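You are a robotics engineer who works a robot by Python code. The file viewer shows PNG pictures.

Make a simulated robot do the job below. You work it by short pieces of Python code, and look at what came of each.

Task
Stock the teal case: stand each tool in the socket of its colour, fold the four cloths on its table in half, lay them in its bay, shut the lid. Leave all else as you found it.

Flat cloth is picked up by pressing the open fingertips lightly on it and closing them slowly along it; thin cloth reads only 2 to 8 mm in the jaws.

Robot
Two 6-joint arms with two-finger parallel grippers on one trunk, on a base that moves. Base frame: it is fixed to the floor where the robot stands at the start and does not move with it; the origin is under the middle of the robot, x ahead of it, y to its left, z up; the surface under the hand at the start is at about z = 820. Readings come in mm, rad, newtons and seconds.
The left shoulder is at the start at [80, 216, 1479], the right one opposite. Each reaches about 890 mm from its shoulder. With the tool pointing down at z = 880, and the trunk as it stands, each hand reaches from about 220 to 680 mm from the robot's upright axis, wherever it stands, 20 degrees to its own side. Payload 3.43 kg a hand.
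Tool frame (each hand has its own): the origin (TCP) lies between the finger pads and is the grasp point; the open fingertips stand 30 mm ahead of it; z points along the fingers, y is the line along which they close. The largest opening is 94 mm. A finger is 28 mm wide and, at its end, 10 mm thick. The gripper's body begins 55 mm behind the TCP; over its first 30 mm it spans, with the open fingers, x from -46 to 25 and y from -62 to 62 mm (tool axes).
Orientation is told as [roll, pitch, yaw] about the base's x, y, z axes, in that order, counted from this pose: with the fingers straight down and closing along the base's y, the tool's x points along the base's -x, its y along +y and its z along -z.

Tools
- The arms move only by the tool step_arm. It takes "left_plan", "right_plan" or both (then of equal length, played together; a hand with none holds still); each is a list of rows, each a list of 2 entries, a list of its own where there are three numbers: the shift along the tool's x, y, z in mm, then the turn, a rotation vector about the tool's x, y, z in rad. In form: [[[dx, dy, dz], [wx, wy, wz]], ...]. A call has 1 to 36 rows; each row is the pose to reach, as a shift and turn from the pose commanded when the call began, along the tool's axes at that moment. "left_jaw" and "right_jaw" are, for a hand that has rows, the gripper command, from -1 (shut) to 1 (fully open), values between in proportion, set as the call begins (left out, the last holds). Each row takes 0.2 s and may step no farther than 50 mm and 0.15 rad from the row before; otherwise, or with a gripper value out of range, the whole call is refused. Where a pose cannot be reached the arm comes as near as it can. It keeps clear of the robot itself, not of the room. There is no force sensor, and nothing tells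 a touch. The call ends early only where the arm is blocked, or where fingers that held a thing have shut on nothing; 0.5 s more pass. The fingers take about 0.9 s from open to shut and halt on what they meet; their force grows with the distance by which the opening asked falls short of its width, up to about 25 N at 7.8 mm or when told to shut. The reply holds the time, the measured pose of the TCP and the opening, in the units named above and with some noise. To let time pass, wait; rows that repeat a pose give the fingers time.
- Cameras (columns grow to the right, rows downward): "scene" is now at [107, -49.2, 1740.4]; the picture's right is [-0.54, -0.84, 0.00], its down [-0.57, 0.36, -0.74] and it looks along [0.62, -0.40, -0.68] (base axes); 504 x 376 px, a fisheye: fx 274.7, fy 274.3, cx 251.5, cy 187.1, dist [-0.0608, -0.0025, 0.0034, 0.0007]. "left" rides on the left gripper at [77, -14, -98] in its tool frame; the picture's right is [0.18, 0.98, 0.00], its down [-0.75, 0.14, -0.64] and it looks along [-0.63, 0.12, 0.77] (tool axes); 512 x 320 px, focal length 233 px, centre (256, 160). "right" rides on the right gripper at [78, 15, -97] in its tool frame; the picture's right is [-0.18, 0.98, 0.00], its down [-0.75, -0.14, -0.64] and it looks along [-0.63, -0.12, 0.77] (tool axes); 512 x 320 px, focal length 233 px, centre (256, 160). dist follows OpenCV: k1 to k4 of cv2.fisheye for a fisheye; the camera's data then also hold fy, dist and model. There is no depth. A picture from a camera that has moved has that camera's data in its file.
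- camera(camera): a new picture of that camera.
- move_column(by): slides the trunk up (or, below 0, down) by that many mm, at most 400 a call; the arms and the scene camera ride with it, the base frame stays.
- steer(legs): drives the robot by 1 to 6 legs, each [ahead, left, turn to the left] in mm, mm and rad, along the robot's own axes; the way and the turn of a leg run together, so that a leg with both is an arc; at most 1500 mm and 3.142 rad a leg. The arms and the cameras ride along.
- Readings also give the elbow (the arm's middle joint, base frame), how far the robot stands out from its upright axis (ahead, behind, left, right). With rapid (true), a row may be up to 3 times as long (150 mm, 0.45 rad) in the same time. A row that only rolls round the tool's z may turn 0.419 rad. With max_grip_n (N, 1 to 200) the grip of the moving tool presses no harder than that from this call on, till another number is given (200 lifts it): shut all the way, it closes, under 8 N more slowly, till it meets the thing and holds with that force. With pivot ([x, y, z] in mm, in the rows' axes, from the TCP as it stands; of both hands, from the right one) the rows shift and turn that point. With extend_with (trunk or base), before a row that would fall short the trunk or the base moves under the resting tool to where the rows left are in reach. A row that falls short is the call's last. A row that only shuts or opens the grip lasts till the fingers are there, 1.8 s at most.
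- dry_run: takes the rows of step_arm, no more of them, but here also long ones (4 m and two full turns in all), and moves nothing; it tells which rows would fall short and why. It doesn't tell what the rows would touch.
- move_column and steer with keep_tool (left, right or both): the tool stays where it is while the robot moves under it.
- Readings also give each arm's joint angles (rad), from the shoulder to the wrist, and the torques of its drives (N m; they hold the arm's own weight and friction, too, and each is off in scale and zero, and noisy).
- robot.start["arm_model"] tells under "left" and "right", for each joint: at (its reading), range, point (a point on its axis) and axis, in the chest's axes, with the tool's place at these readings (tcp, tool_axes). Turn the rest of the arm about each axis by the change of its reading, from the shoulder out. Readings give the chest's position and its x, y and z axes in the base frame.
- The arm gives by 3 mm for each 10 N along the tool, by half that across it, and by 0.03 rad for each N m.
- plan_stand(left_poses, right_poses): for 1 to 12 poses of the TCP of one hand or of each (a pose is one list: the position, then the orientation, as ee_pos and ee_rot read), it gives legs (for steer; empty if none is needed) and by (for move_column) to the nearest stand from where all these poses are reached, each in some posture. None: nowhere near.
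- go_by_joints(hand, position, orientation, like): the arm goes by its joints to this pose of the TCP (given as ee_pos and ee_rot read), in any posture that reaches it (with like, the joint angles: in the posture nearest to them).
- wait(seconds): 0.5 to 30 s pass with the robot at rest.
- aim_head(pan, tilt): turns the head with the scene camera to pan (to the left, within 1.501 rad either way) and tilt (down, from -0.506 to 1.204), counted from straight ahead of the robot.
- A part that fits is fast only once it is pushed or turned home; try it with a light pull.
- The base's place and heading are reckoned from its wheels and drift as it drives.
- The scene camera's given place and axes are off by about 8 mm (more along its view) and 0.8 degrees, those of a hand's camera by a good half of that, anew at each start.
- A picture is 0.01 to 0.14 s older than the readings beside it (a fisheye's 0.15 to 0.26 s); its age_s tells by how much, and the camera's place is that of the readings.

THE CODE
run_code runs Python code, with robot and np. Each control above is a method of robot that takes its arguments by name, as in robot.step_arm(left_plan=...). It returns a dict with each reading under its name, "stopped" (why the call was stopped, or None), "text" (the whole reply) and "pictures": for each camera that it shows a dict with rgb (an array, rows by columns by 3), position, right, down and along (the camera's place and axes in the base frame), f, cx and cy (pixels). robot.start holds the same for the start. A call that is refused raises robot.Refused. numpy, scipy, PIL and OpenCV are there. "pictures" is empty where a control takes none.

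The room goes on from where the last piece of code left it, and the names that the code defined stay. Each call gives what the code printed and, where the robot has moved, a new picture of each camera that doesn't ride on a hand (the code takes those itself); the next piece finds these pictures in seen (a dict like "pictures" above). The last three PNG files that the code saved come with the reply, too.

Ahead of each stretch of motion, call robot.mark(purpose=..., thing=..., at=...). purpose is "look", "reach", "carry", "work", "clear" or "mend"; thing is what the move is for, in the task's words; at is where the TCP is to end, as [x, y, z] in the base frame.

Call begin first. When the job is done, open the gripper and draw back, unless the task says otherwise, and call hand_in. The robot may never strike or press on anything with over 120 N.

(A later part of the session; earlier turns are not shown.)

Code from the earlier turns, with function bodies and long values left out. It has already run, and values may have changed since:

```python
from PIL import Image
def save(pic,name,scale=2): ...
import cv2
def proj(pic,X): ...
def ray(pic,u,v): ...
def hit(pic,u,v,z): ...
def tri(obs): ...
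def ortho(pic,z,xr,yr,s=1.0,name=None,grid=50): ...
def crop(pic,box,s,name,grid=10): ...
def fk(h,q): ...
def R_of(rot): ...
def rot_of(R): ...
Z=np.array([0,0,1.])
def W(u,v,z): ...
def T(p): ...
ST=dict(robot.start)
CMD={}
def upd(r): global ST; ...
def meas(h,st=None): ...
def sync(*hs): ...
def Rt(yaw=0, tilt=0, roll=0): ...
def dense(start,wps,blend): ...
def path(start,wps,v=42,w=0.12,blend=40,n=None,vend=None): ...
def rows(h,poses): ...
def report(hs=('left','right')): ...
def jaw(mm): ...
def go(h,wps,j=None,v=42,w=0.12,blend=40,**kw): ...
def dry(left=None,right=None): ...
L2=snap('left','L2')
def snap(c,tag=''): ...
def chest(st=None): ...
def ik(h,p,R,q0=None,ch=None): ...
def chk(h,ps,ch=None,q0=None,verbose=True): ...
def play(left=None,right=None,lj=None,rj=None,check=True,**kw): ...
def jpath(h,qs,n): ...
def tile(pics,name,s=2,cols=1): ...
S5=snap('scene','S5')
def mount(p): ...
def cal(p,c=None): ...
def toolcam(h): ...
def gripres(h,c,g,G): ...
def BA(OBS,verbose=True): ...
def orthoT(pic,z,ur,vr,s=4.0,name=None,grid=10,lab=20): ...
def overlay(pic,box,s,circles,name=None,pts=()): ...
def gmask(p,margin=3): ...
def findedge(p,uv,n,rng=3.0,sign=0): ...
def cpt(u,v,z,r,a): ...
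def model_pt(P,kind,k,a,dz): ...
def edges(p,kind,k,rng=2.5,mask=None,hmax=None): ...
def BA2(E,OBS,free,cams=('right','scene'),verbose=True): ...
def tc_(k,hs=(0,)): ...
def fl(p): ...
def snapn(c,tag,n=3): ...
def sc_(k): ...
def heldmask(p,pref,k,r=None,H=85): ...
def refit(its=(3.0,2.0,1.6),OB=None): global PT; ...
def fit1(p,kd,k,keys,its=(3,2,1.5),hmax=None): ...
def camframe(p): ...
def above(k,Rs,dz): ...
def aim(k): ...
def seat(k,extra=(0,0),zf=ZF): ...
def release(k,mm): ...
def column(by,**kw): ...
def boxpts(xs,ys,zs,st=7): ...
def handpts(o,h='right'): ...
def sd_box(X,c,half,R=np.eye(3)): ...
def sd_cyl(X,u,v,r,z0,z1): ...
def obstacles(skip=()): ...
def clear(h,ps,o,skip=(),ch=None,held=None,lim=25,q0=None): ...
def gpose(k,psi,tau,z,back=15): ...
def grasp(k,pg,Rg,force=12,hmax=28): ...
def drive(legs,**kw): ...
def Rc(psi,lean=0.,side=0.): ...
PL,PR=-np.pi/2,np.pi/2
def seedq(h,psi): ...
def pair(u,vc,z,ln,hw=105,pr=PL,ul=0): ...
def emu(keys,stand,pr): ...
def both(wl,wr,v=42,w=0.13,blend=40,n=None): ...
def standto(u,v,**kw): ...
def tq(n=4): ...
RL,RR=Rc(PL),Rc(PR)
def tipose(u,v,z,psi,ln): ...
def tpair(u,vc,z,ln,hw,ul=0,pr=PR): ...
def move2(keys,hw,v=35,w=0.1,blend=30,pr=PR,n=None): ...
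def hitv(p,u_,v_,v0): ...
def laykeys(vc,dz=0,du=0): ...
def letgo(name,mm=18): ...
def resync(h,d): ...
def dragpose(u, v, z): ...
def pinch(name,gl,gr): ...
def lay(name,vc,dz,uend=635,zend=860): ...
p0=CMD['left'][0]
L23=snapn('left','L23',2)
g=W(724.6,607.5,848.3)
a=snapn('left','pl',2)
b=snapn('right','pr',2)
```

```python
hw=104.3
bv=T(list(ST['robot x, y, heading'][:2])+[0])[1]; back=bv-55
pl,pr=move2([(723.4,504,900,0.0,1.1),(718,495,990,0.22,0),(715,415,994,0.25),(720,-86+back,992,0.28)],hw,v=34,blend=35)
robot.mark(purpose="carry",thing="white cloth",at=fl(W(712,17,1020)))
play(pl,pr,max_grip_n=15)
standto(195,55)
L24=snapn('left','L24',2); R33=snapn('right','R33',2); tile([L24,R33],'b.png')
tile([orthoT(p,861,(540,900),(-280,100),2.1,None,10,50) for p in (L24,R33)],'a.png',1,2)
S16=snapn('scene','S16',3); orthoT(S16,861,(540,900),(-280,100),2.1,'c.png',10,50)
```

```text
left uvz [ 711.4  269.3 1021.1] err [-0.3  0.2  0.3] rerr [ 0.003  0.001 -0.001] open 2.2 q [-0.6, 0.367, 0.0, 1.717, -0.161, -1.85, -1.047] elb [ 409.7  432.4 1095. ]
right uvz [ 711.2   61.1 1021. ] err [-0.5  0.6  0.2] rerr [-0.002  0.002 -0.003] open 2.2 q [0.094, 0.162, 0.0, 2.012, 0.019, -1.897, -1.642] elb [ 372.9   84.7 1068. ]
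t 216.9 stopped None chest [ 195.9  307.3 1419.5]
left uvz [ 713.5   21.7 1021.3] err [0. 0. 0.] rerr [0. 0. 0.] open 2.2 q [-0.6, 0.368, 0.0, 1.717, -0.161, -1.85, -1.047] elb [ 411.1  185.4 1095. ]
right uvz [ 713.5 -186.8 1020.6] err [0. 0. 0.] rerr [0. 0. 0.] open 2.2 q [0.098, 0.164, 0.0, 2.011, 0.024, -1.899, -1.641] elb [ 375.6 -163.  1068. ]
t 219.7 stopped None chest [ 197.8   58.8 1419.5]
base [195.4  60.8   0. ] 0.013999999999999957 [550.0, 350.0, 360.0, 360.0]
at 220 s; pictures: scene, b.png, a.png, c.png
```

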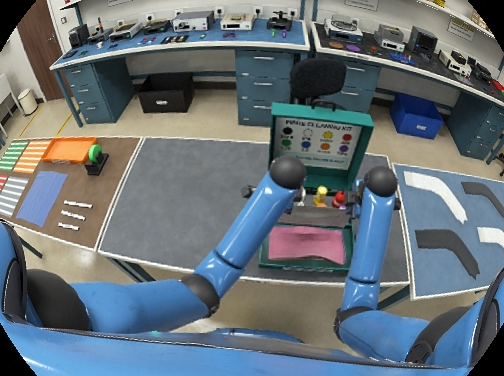

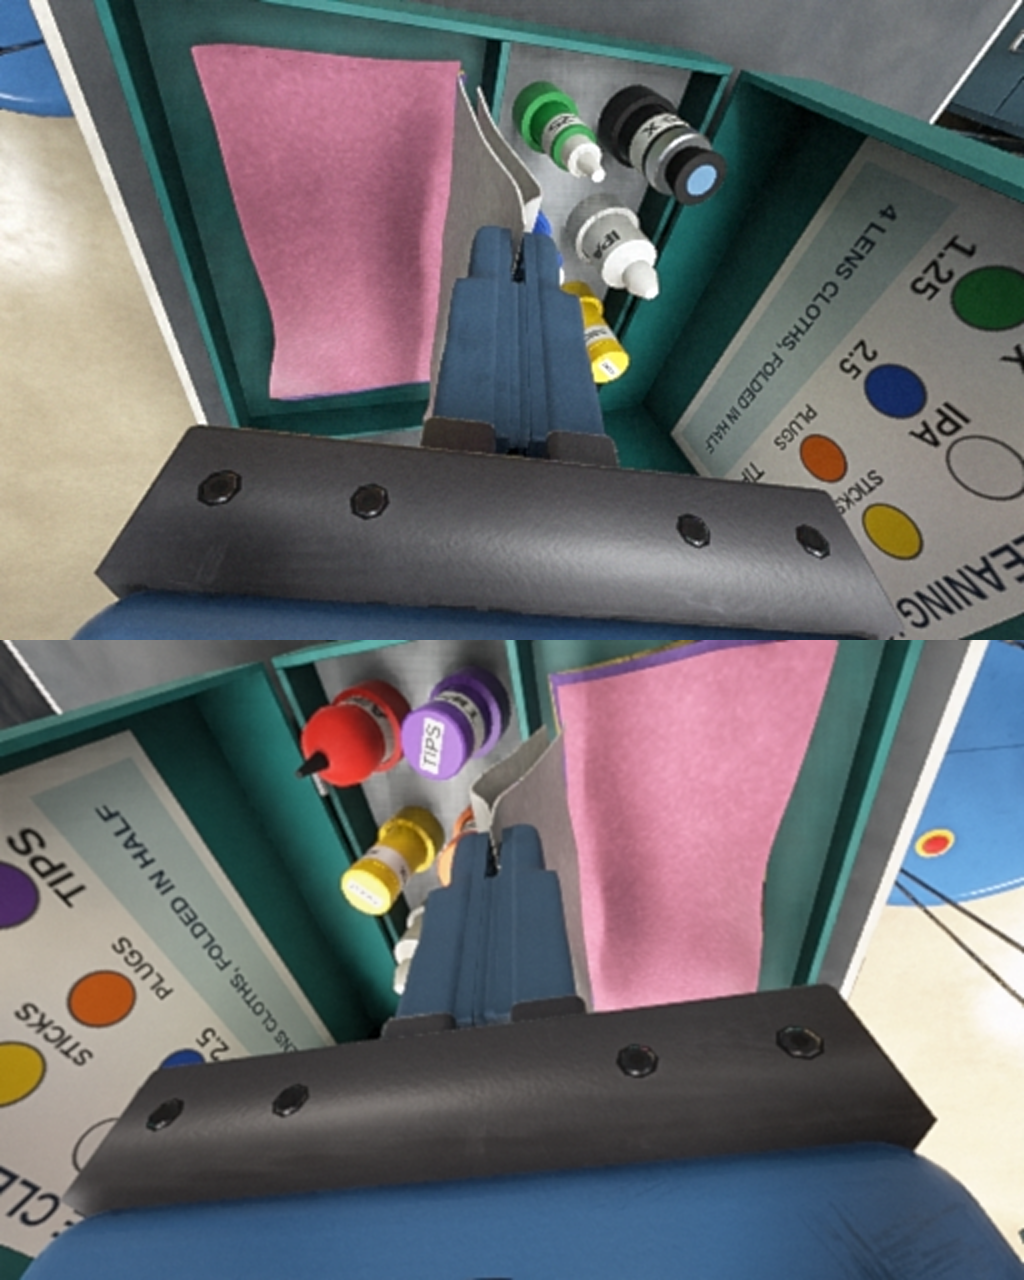

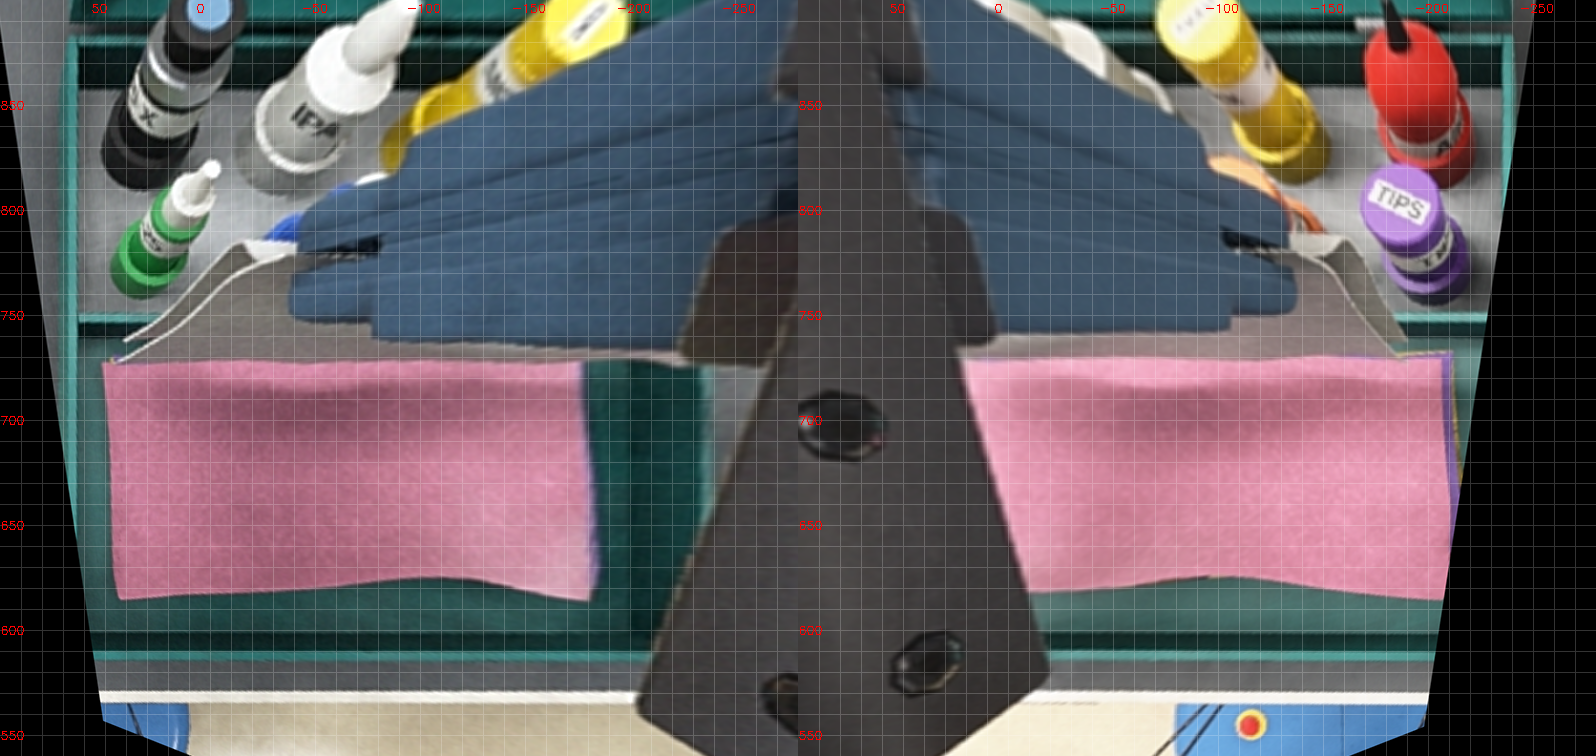

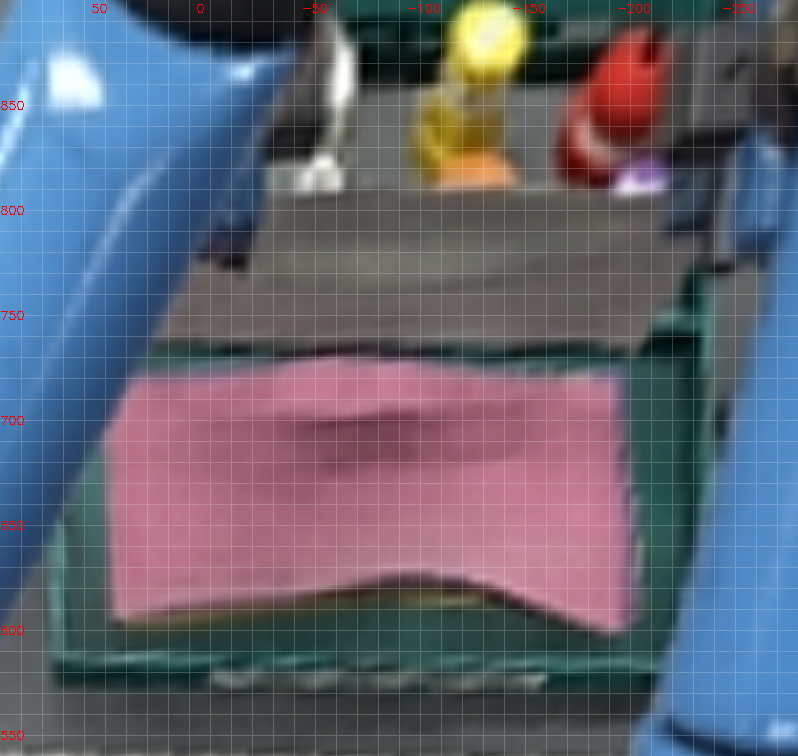

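```python
lay('white cloth',-88.5,9,uend=628,zend=868)
```

```text
left uvz [608.4  17.  890.7] err [-0.3  1.2 -0.2] rerr [-0.007  0.001  0.001] open 2.2 q [-0.923, -0.079, 0.0, 1.74, -0.565, -1.236, -0.586] elb [ 279.4  269.6 1056. ]
right uvz [ 608.8 -191.7  891.3] err [0.1 1.1 0.4] rerr [-0.003 -0.002  0.001] open 2.2 q [0.201, -0.435, 0.0, 2.035, 0.152, -0.911, -1.81] elb [ 163.5 -132.2 1075. ]
t 222.8 stopped None chest [ 197.6   60.2 1419.5]
at 223 s; pictures: scene, b.png, a.png
```

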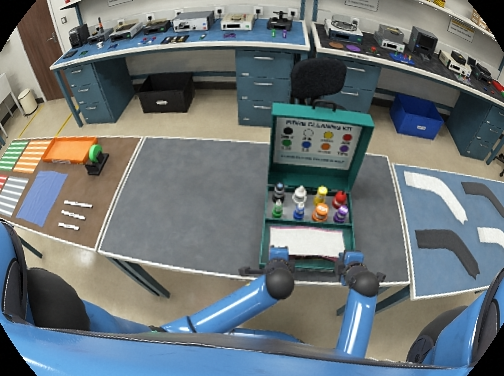

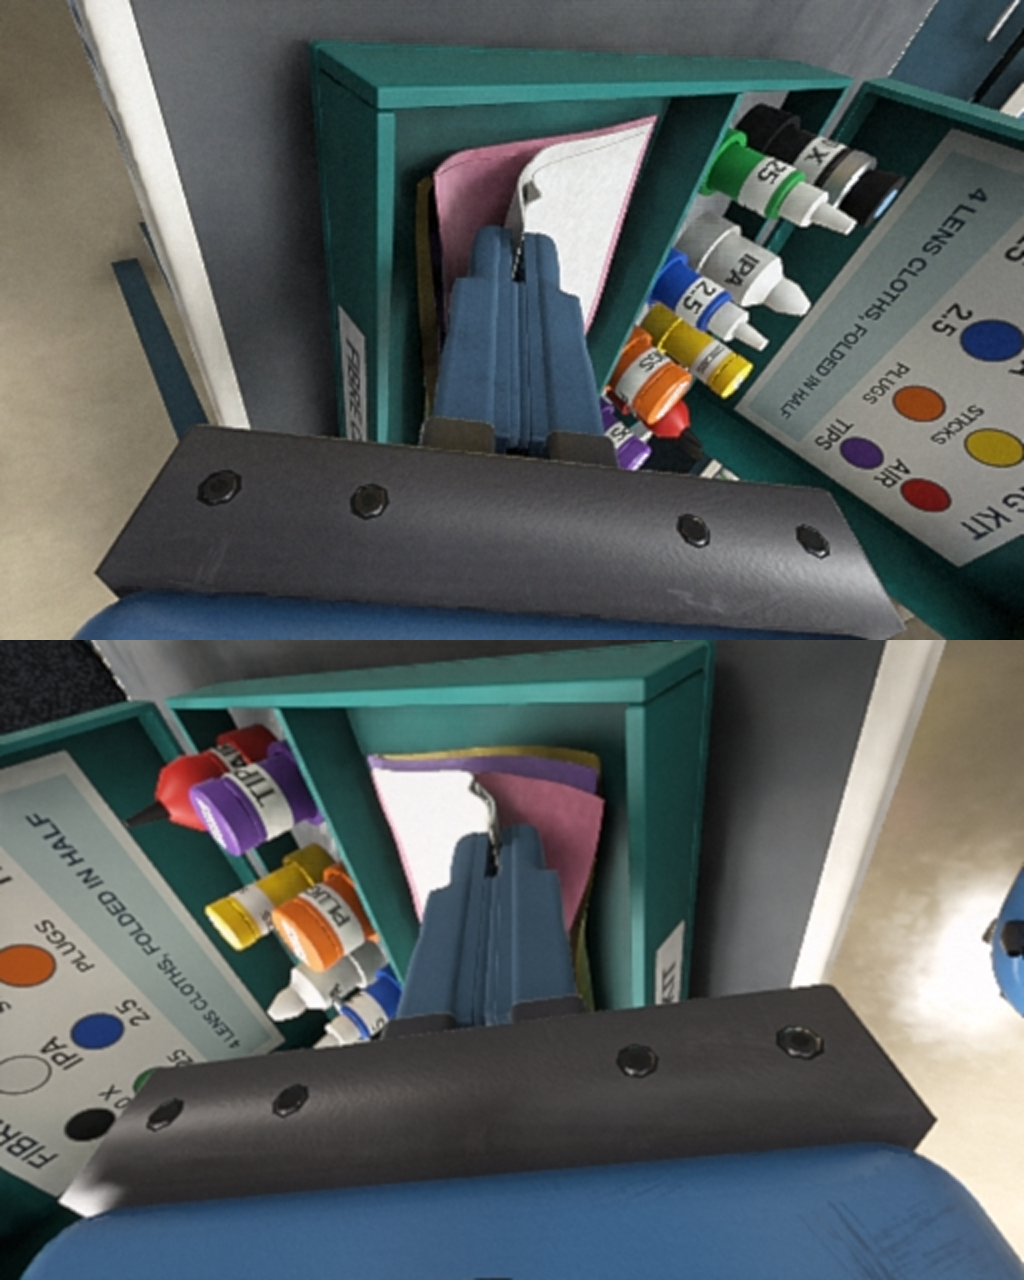

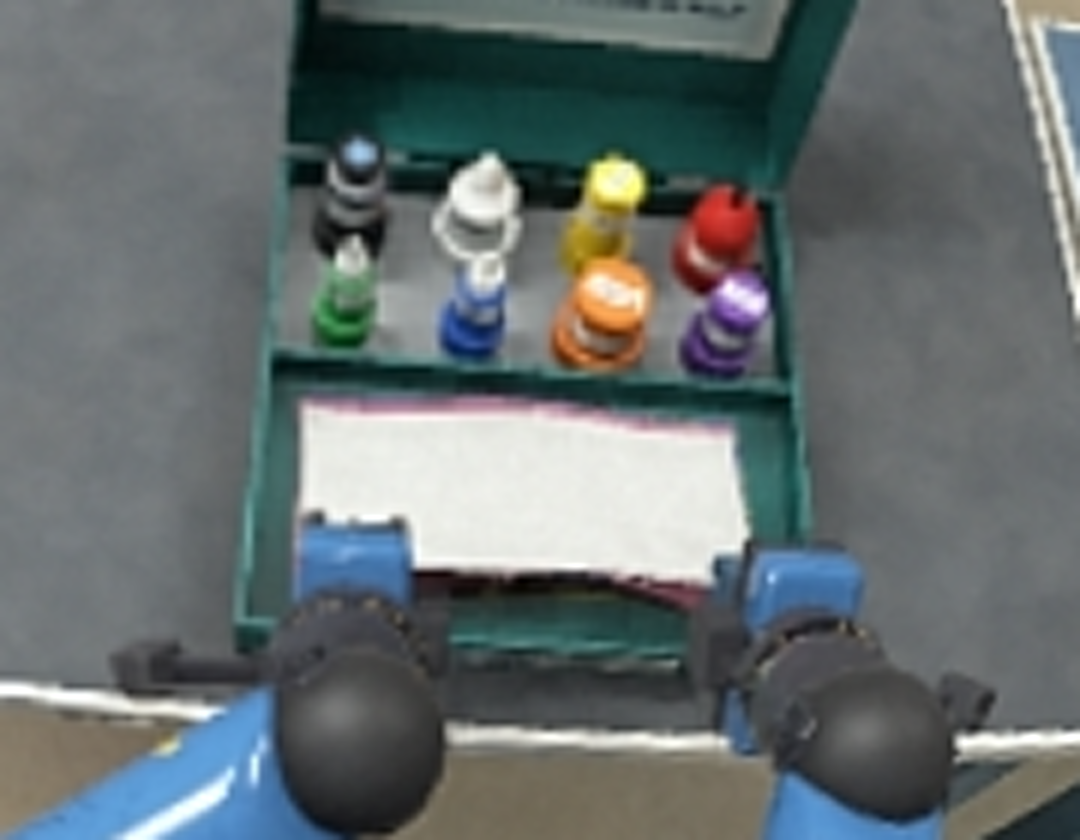

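```python
letgo('white cloth')
L25=snapn('left','L25',3); R34=snapn('right','R34',3); tile([L25,R34],'b.png')
S17=snapn('scene','S17',4); crop(S17,(240,80,400,290),6,'a.png',10)
```

```text
every row is in reach
left uvz [572.7  16.3 933.6] err [-0.5  0.5  0.6] rerr [-0.005  0.002  0.001] open 18.1 q [-1.016, -0.129, 0.0, 1.925, -0.581, -1.4, -0.583] elb [ 269.3  285.1 1056. ]
right uvz [ 573.4 -192.   932.7] err [ 0.1  0.8 -0.3] rerr [-0.003 -0.001  0.001] open 18.1 q [0.243, -0.541, 0.0, 2.227, 0.175, -1.002, -1.843] elb [ 129.8 -119.1 1090. ]
t 225.0 stopped None chest [ 197.8   60.  1419.5]
at 225 s; pictures: scene, b.png, a.png
```

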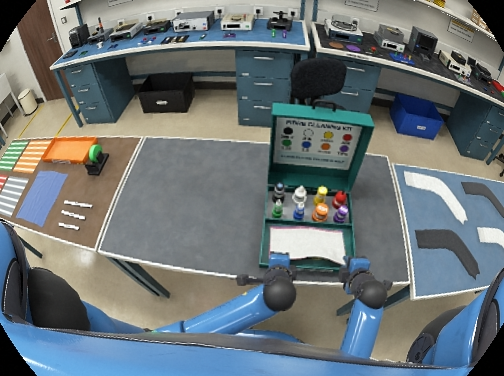

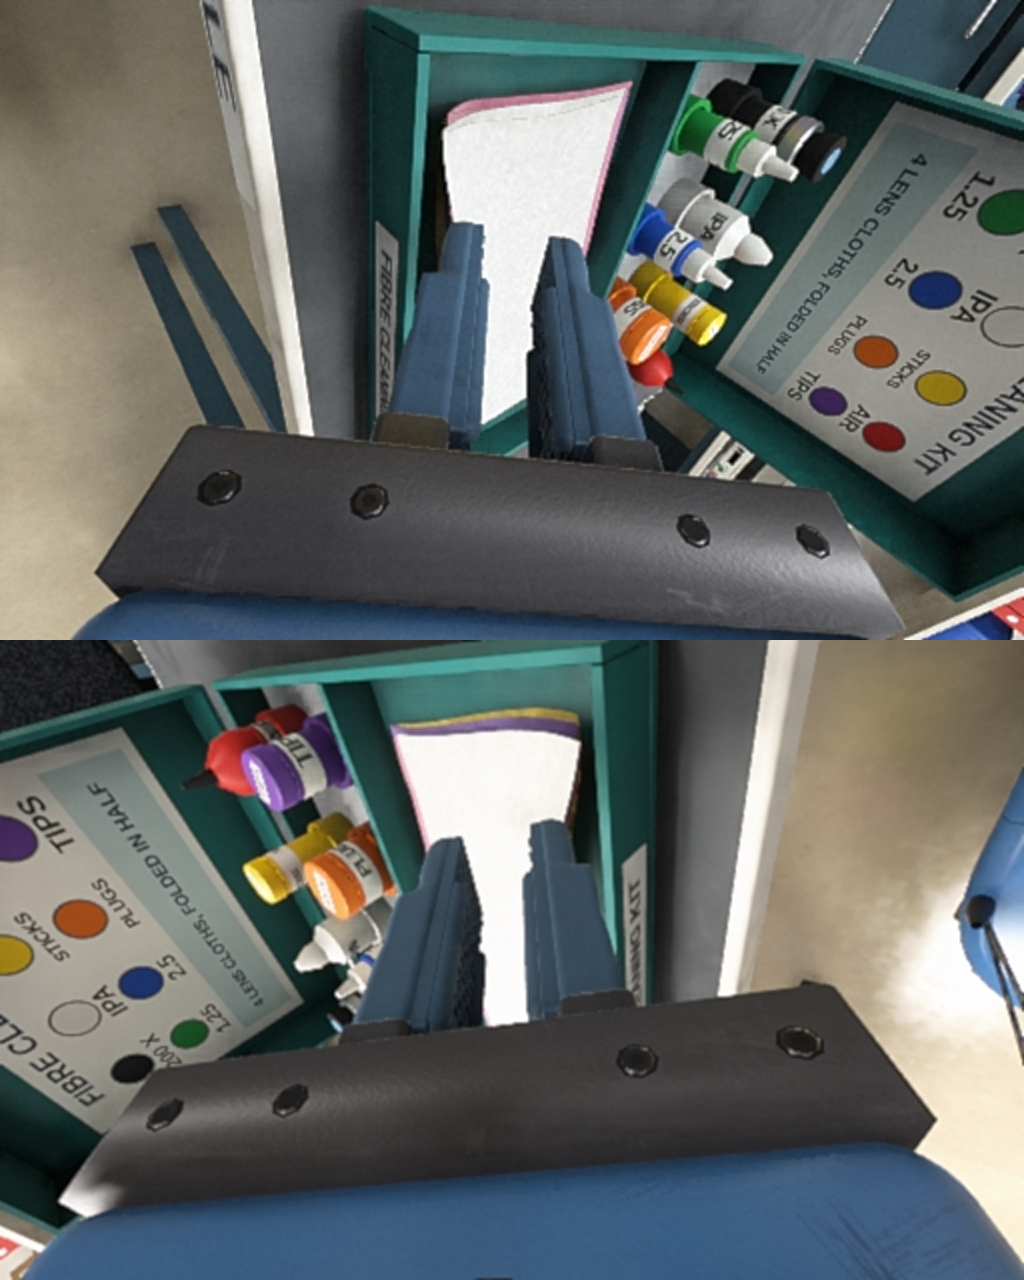

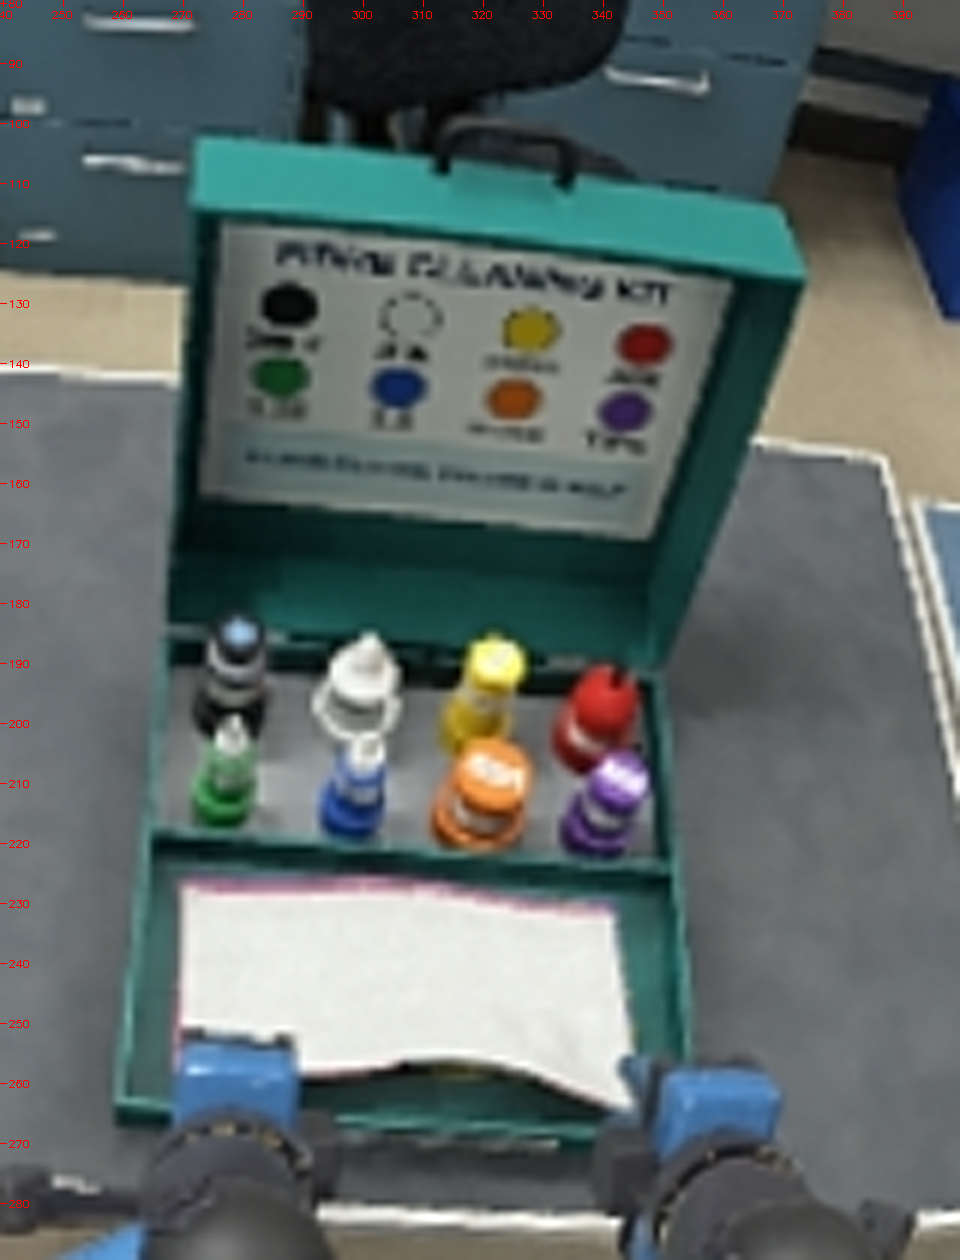

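```python
for n,ob in [('post R foot',[(L2,252,88),(S5,203.2,95.5)]),('post L foot',[(L2,333,103),(S5,181.3,101.3)]),('bar R',[(L2,254,110),(S5,202.3,88.8)]),('bar L',[(L2,338,122),(S5,180.6,95.3)]),
             ('outer R',[(L2,87,73),(S5,244.7,84.3)]),('outer L',[(L2,457,139),(S5,141.3,110.5)])]:
    X,res=tri([(cal(p),a,b) for p,a,b in ob]); print(n,T(X),res)
for n,ob in [('post R foot',[(S17,333.5,109.7),(S5,203.2,95.5)]),('post L foot',[(S17,313,107.5),(S5,181.3,101.3)]),('rim R',[(S17,373.5,125.5),(S5,251,98)]),('rim L',[(S17,271.3,113.7),(S5,142,126.5)]),('outer R',[(S17,369.5,113.5),(S5,244.7,84.3)])]:
    X,res=tri([(cal(p),a,b) for p,a,b in ob]); print(n,T(X),res)
HG=np.array([884.,864.]); BAR=np.array([966.,1188.]); VB=-88.; TH0=0.088+np.pi/2
def barat(th):
    d=BAR-HG; a=TH0-th; c_,s_=np.cos(a),np.sin(a)
    return HG+np.array([c_*d[0]-s_*d[1],s_*d[0]+c_*d[1]])
def lidpose(th,t0,t1,depth=19):
    tau=t1+(t0-t1)*th/TH0; R=Rc(PR,tau); b=barat(th)
    return W(b[0],VB,b[1])-depth*R[:,2],R
print('closed bar',barat(0))
for t0,t1 in ((0.55,1.2),(0.55,1.05),(0.5,1.3)):
    arc=[lidpose(th,t0,t1) for th in np.linspace(TH0,0,14)]
    ps=[(W(700,-150,1150),Rc(PR,0.7))]+arc
    print(t0,t1,dry(right=ps)[:260])
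o=chk('right',[lidpose(th,0.55,1.2) for th in np.linspace(TH0,0,12)])
```

```text
post R foot [ 957.7 -120.4 1173.7] [array([2.7, 1.3]), array([0.7, 0. ])]
post L foot [ 961.4  -57.7 1168.6] [array([2.5, 3.2]), array([0.9, 0.5])]
bar R [ 961.3 -119.9 1197.2] [array([0.4, 0.2]), array([0.1, 0. ])]
bar L [ 964.7  -59.3 1189.9] [array([1.5, 2.4]), array([0.6, 0.4])]
outer R [ 975.  -241.8 1161.1] [array([-2.4,  1.3]), array([-0.3,  0.5])]
outer L [ 975.4   62.3 1165.9] [array([1.6, 4.1]), array([0.8, 1. ])]
post R foot [ 971.7 -119.3 1160.5] [array([-0. , -0.1]), array([0. , 0.1])]
post L foot [ 975.6  -55.1 1157.1] [array([-0.1, -0.2]), array([0.2, 0.1])]
rim R [ 917.  -242.3 1162.5] [array([0.3, 0.4]), array([-0.5, -0.3])]
rim L [ 931.1   69.9 1152.1] [array([0.1, 0.1]), array([-0.1, -0.1])]
outer R [ 979.5 -243.4 1159.6] [array([0.2, 0.2]), array([-0.3, -0.2])]
closed bar [554.047 917.207]
0.55 1.2 every row is in reach
0.55 1.05 every row is in reach
0.5 1.3 every row is in reach
[ 956.1  -88.  1204.2] q [-0.1   0.86  1.37 -0.06 -1.69 -1.48] e 0.0 elb [ 577.9 -119.7 1212.3] wr [ 848.9  -88.  1379. ]
[ 905.5  -88.  1212.2] q [-0.12  0.73  1.66 -0.08 -1.79 -1.48] e 0.0 elb [ 546.6 -119.6 1173.4] wr [ 788.3  -88.  1380.4]
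[ 854.3  -88.  1212.6] q [-0.13  0.59  1.91 -0.09 -1.84 -1.48] e 0.0 elb [ 511.3 -120.1 1140. ] wr [ 727.3  -88.  1373.6]
[ 803.5  -88.  1205.4] q [-0.16  0.45  2.13 -0.12 -1.86 -1.48] e 0.0 elb [ 469.2 -122.  1109.9] wr [ 667.2  -88.  1358.6]
[ 754.3  -88.  1190.8] q [-0.19  0.29  2.31 -0.14 -1.82 -1.47] e 0.0 elb [ 416.9 -126.8 1083.1] wr [ 609.2  -88.  1335.6]
[ 707.8  -88.  1168.9] q [-0.22  0.1   2.45 -0.18 -1.71 -1.44] e 0.0 elb [ 351.4 -137.2 1062.8] wr [ 554.4  -88.  1304.9]
[ 665.   -88.  1140.4] q [-0.27 -0.12  2.53 -0.23 -1.53 -1.38] e 0.0 elb [ 274.  -156.3 1055.5] wr [ 503.8  -88.  1267.1]
[ 626.9  -88.  1105.8] q [-0.34 -0.35  2.55 -0.3  -1.28 -1.27] e 0.0 elb [ 197.1 -185.4 1066.5] wr [ 458.5  -88.  1222.8]
[ 594.3  -88.  1066. ] q [-0.43 -0.54  2.49 -0.45 -1.02 -1.08] e 0.0 elb [ 140.6 -221.1 1090. ] wr [ 419.3  -88.  1172.8]
[ 568.   -88.  1021.7] q [-0.54 -0.66  2.37 -0.69 -0.83 -0.78] e 0.0 elb [ 115.6 -256.9 1111.5] wr [ 387.  -88. 1118.]
[548.5 -88.  974.1] q [-0.67 -0.71  2.2  -1.01 -0.74 -0.38] e 0.0 elb [ 118.5 -285.7 1121. ] wr [ 362.2  -88.  1059.5]
[536.3 -88.  924.1] q [-0.78 -0.7   2.   -1.31 -0.76  0.  ] e 0.0 elb [ 138.  -300.1 1117.8] wr [345.3 -88.  998.4]
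at 225 s; pictures: scene
```

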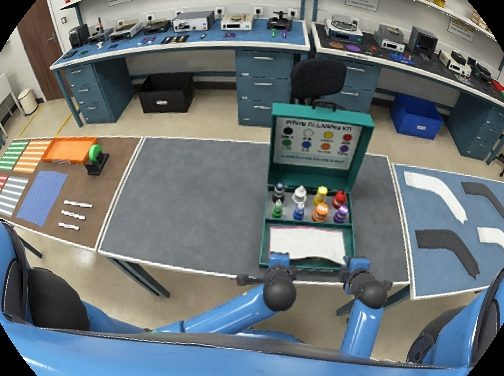

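```python
Rh=Rc(PR,0.55); pre=W(925,-88,1250); mid=W(850,-100,1262)
pl,pr=both([(W(600,120,985),Rc(PL,0.6)),(W(610,290,990),Rc(PL,0.45))],[(W(620,-175,1060),Rc(PR,0.8)),(W(740,-125,1215),Rc(PR,0.9)),(mid,Rc(PR,0.72))],blend=70)
clear('right',pr,36); print(len(pr),dry(pl,pr))
robot.mark(purpose="reach",thing="lid",at=fl(pre))
play(pl,pr,rj=36)
R35=snapn('right','R35',2); S18=snapn('scene','S18',3)
go('right',[(pre,Rh)],v=30)
R36=snapn('right','R36',2)
tile([R35,R36],'b.png'); crop(S18,(240,170,380,290),8,'a.png',10)
```

```text
ikerr 0.0 q [-0.11 -0.52  1.98 -0.09 -1.92 -1.81] [ 0.22  0.66  2.51  0.16 -1.05 -1.51] {}
12 every row is in reach
left uvz [609.1 291.1 990.1] err [-0.9  1.1  0.1] rerr [-0.004 -0.003 -0.002] open 18.1 q [0.049, -0.246, 0.0, 2.302, 0.031, -1.602, -1.628] elb [ 221.3  273.6 1059. ]
right uvz [ 849.1  -98.7 1262.9] err [-0.9  1.3  0.9] rerr [-0.002 -0.    -0.003] open 36.2 q [-0.117, 0.661, 0.0, 1.977, -0.094, -1.92, -1.504] elb [ 529.9 -121.5 1157. ]
t 228.1 stopped None chest [ 197.    59.8 1419.5]
right uvz [ 924.3  -86.9 1250.9] err [-0.7  1.1  0.9] rerr [ 0.003  0.003 -0.001] open 36.2 q [-0.112, 0.873, 0.0, 1.536, -0.066, -1.864, -1.482] elb [ 579.4 -116.9 1215. ]
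t 229.3 stopped None chest [ 197.5   60.1 1419.5]
at 229 s; pictures: scene, b.png, a.png
```

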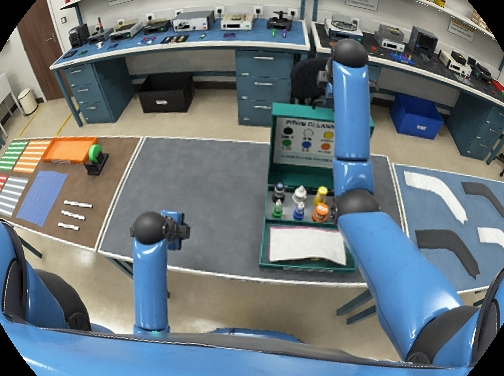

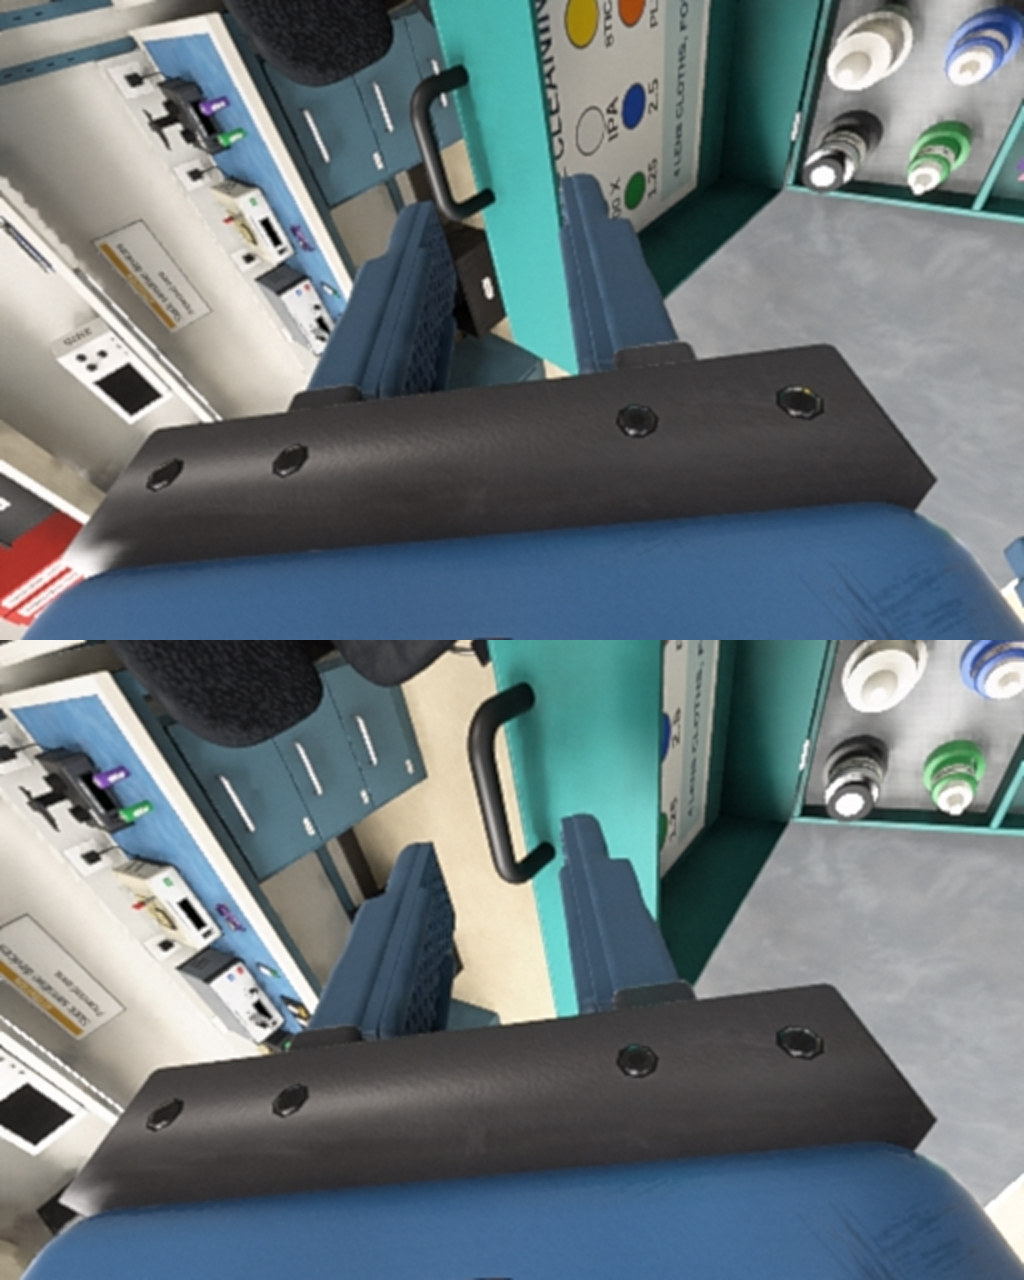

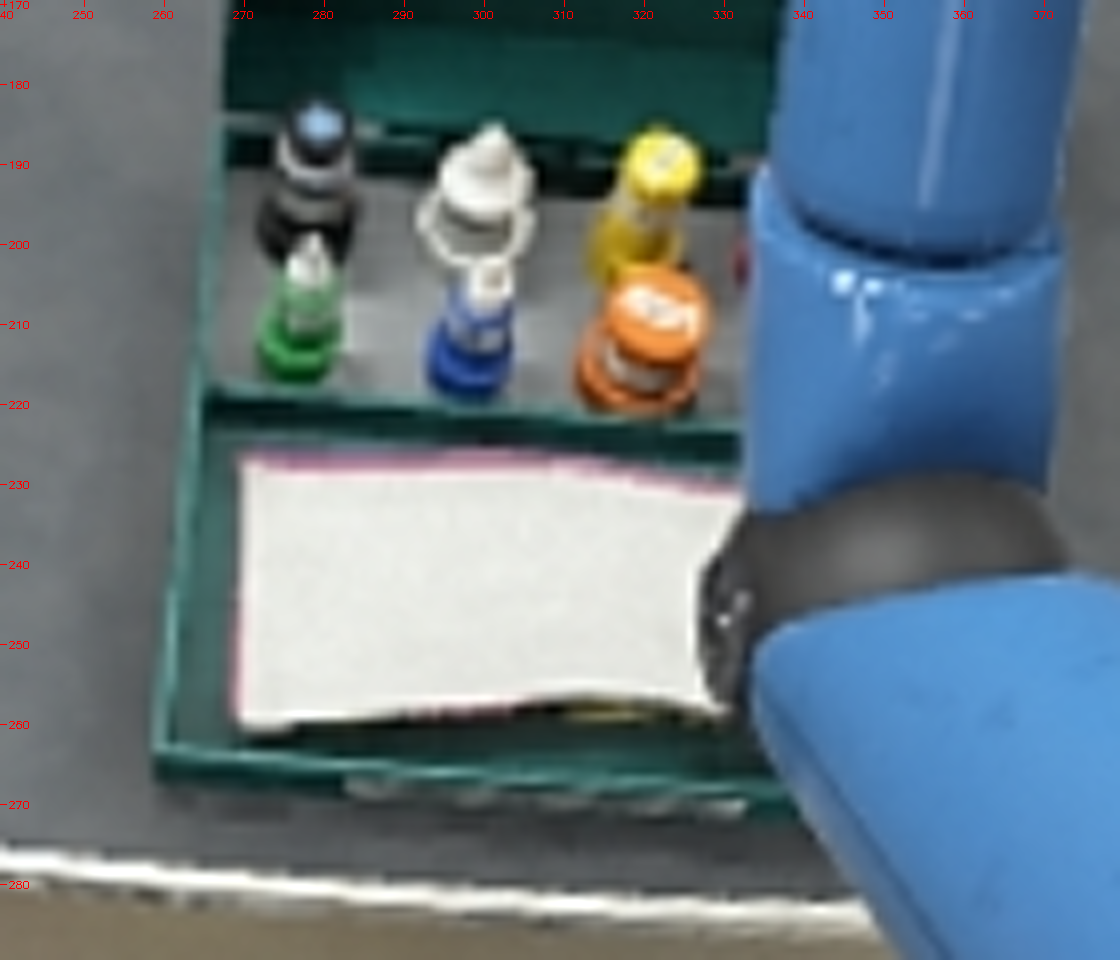

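```python
print(HG,BAR,VB,TH0)
crop(R35,(180,10,290,130),7,'c35.png')
crop(R36,(210,10,320,130),7,'c36.png')
```

```text
[884. 864.] [ 966. 1188.] -88.0 1.6587963267948966
at 229 s; pictures: c35.png, c36.png
```

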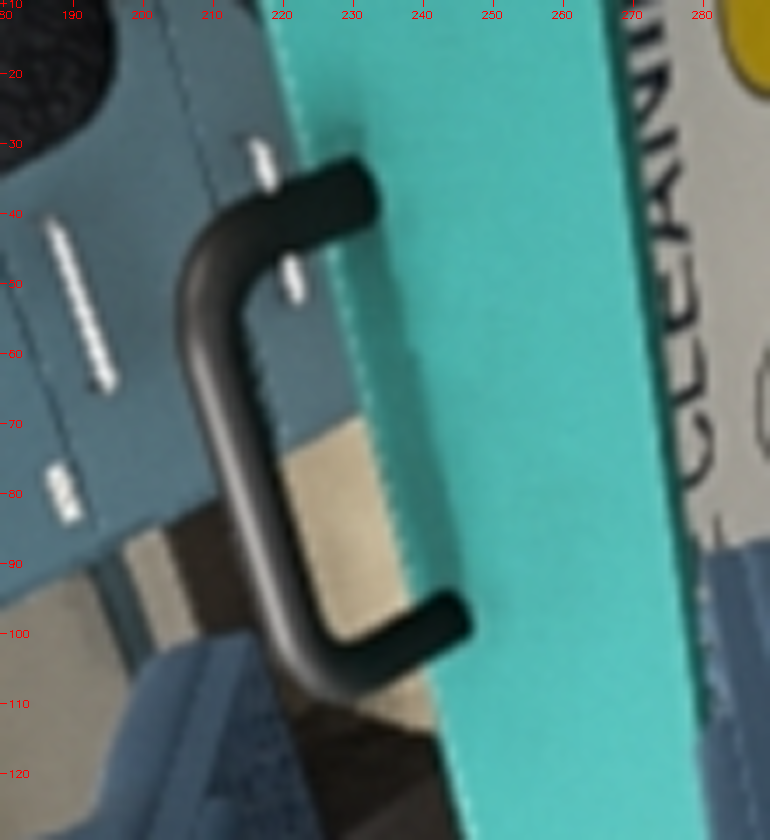

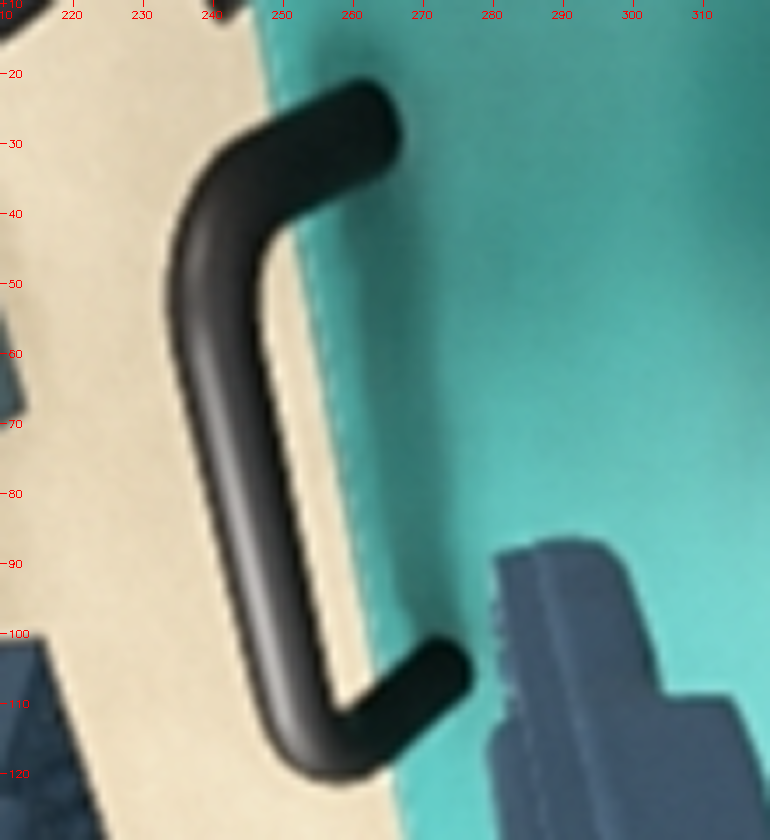

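```python
a,b=cal(R35),cal(R36)
print(T(a['position']),T(b['position']))
for n,p,q in [('rfoot',(229.5,37.5),(260.5,28)),('lfoot',(243.5,98.3),(272.5,105.5)),('rcorner',(206.8,46.5),(237,41)),('lcorner',(224,108.7),(254.7,119))]:
    X,e=tri([(a,*p),(b,*q)]); print(n,np.round(T(X),1),e)
    X,e=tri([(R35,*p),(R36,*q)]); print('   raw',np.round(T(X),1),e)
print(np.round(T(CMD['right'][0]),1), np.round(T(meas('right')[0]),1))
Rn=snap('right','lid'); save(Rn,'r.png') if False else Image.fromarray(cv2.resize(np.asarray(Rn['rgb']).astype(np.uint8),None,fx=2,fy=2,interpolation=cv2.INTER_CUBIC)).save('r.png')
S=snap('scene','lid'); Image.fromarray(cv2.resize(np.asarray(S['rgb']).astype(np.uint8),None,fx=2,fy=2,interpolation=cv2.INTER_CUBIC)).save('s.png')
```

```text
[ 772.6 -166.4 1325.9] [ 860.1 -155.  1326.1]
rfoot [ 963.9 -118.4 1161.8] [array([-0. , -0.2]), array([0.1, 0.2])]
   raw [ 964.2 -128.3 1161.9] [array([ 0. , -0.1]), array([0. , 0.1])]
lfoot [ 963.7  -54.8 1162.4] [array([ 0. , -0.3]), array([0. , 0.4])]
   raw [ 964.1  -65.  1162.5] [array([ 0. , -0.2]), array([0. , 0.3])]
rcorner [ 967.4 -117.9 1188.2] [array([0.1, 0.3]), array([-0. , -0.4])]
   raw [ 967.7 -127.8 1188.2] [array([0.1, 0.4]), array([-0.1, -0.5])]
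lcorner [ 964.6  -57.3 1191.5] [array([ 0.1, -0.9]), array([0. , 1.2])]
   raw [ 964.9  -67.5 1191.6] [array([ 0.1, -0.9]), array([0. , 1.1])]
[ 925.  -88. 1250.] [ 924.3  -86.9 1250.9]
at 229 s; pictures: r.png, s.png
```

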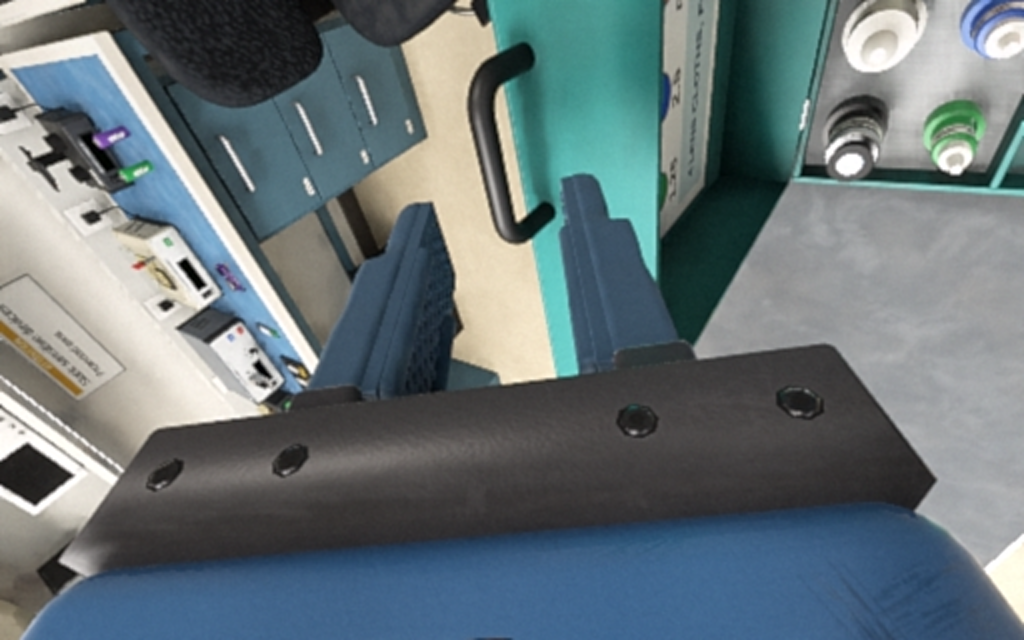

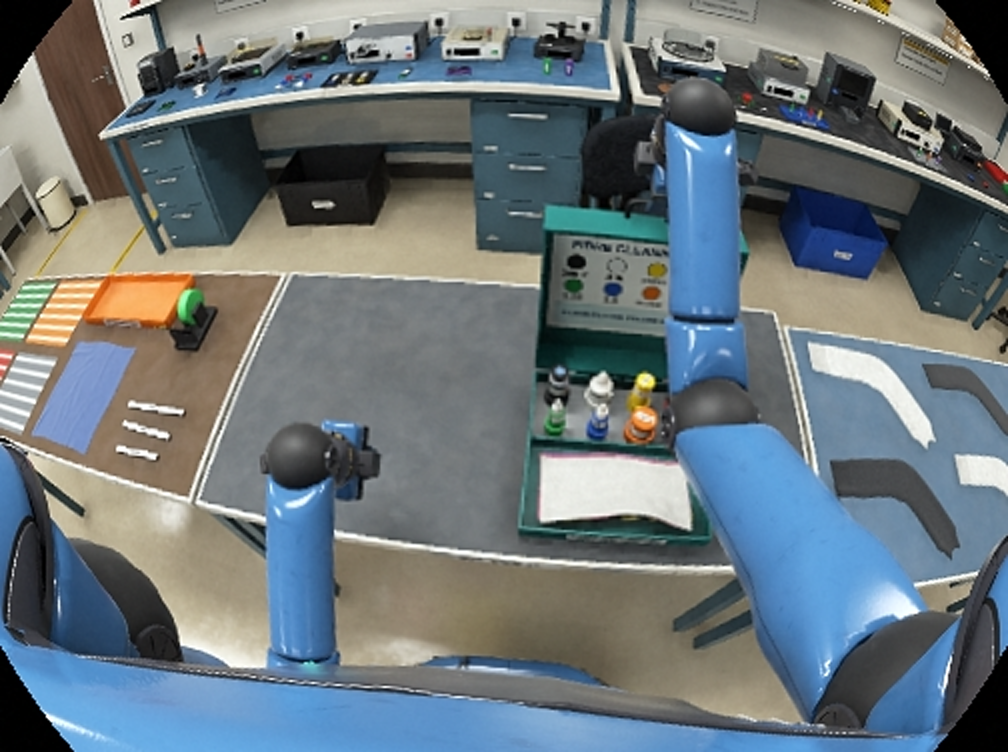

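```python
def ov(pic,name,s=3,box=None):
    c=cal(pic); im=cv2.resize(np.asarray(pic['rgb']).astype(np.uint8),None,fx=s,fy=s,interpolation=cv2.INTER_CUBIC)
    def L(a,b,col):
        pts=[(proj(c,W(*(np.array(a)+(np.array(b)-np.array(a))*t)))+0.5)*s for t in np.linspace(0,1,20)]
        for p in pts: cv2.circle(im,(int(p[0]),int(p[1])),1,col,-1)
    L((884,-239,864),(884,63,864),(255,0,0))
    L((585,-239,861),(585,63,861),(255,255,0))
    L((585,63,861),(882,63,861),(255,255,0))
    L((585,-239,861),(882,-239,861),(255,255,0))
    L((966,-118,1189),(966,-56,1189),(255,0,255))
    e=np.array([884,864])+302*np.array([np.sin(0.088),np.cos(0.088)])
    L((e[0],-239,e[1]),(e[0],63,e[1]),(255,0,0))
    L((884,63,864),(e[0],63,e[1]),(255,0,0))
    L((884,-239,864),(e[0],-239,e[1]),(255,0,0))
    if box: im=im[box[1]*s:box[3]*s,box[0]*s:box[2]*s]
    Image.fromarray(im).save(name)
ov(R35,'a.png',4,(200,0,512,200)); ov(Rn,'b.png',4,(200,0,512,200)); ov(S,'c.png',6,(240,80,400,290))
```

```text
at 229 s; pictures: a.png, b.png, c.png
```

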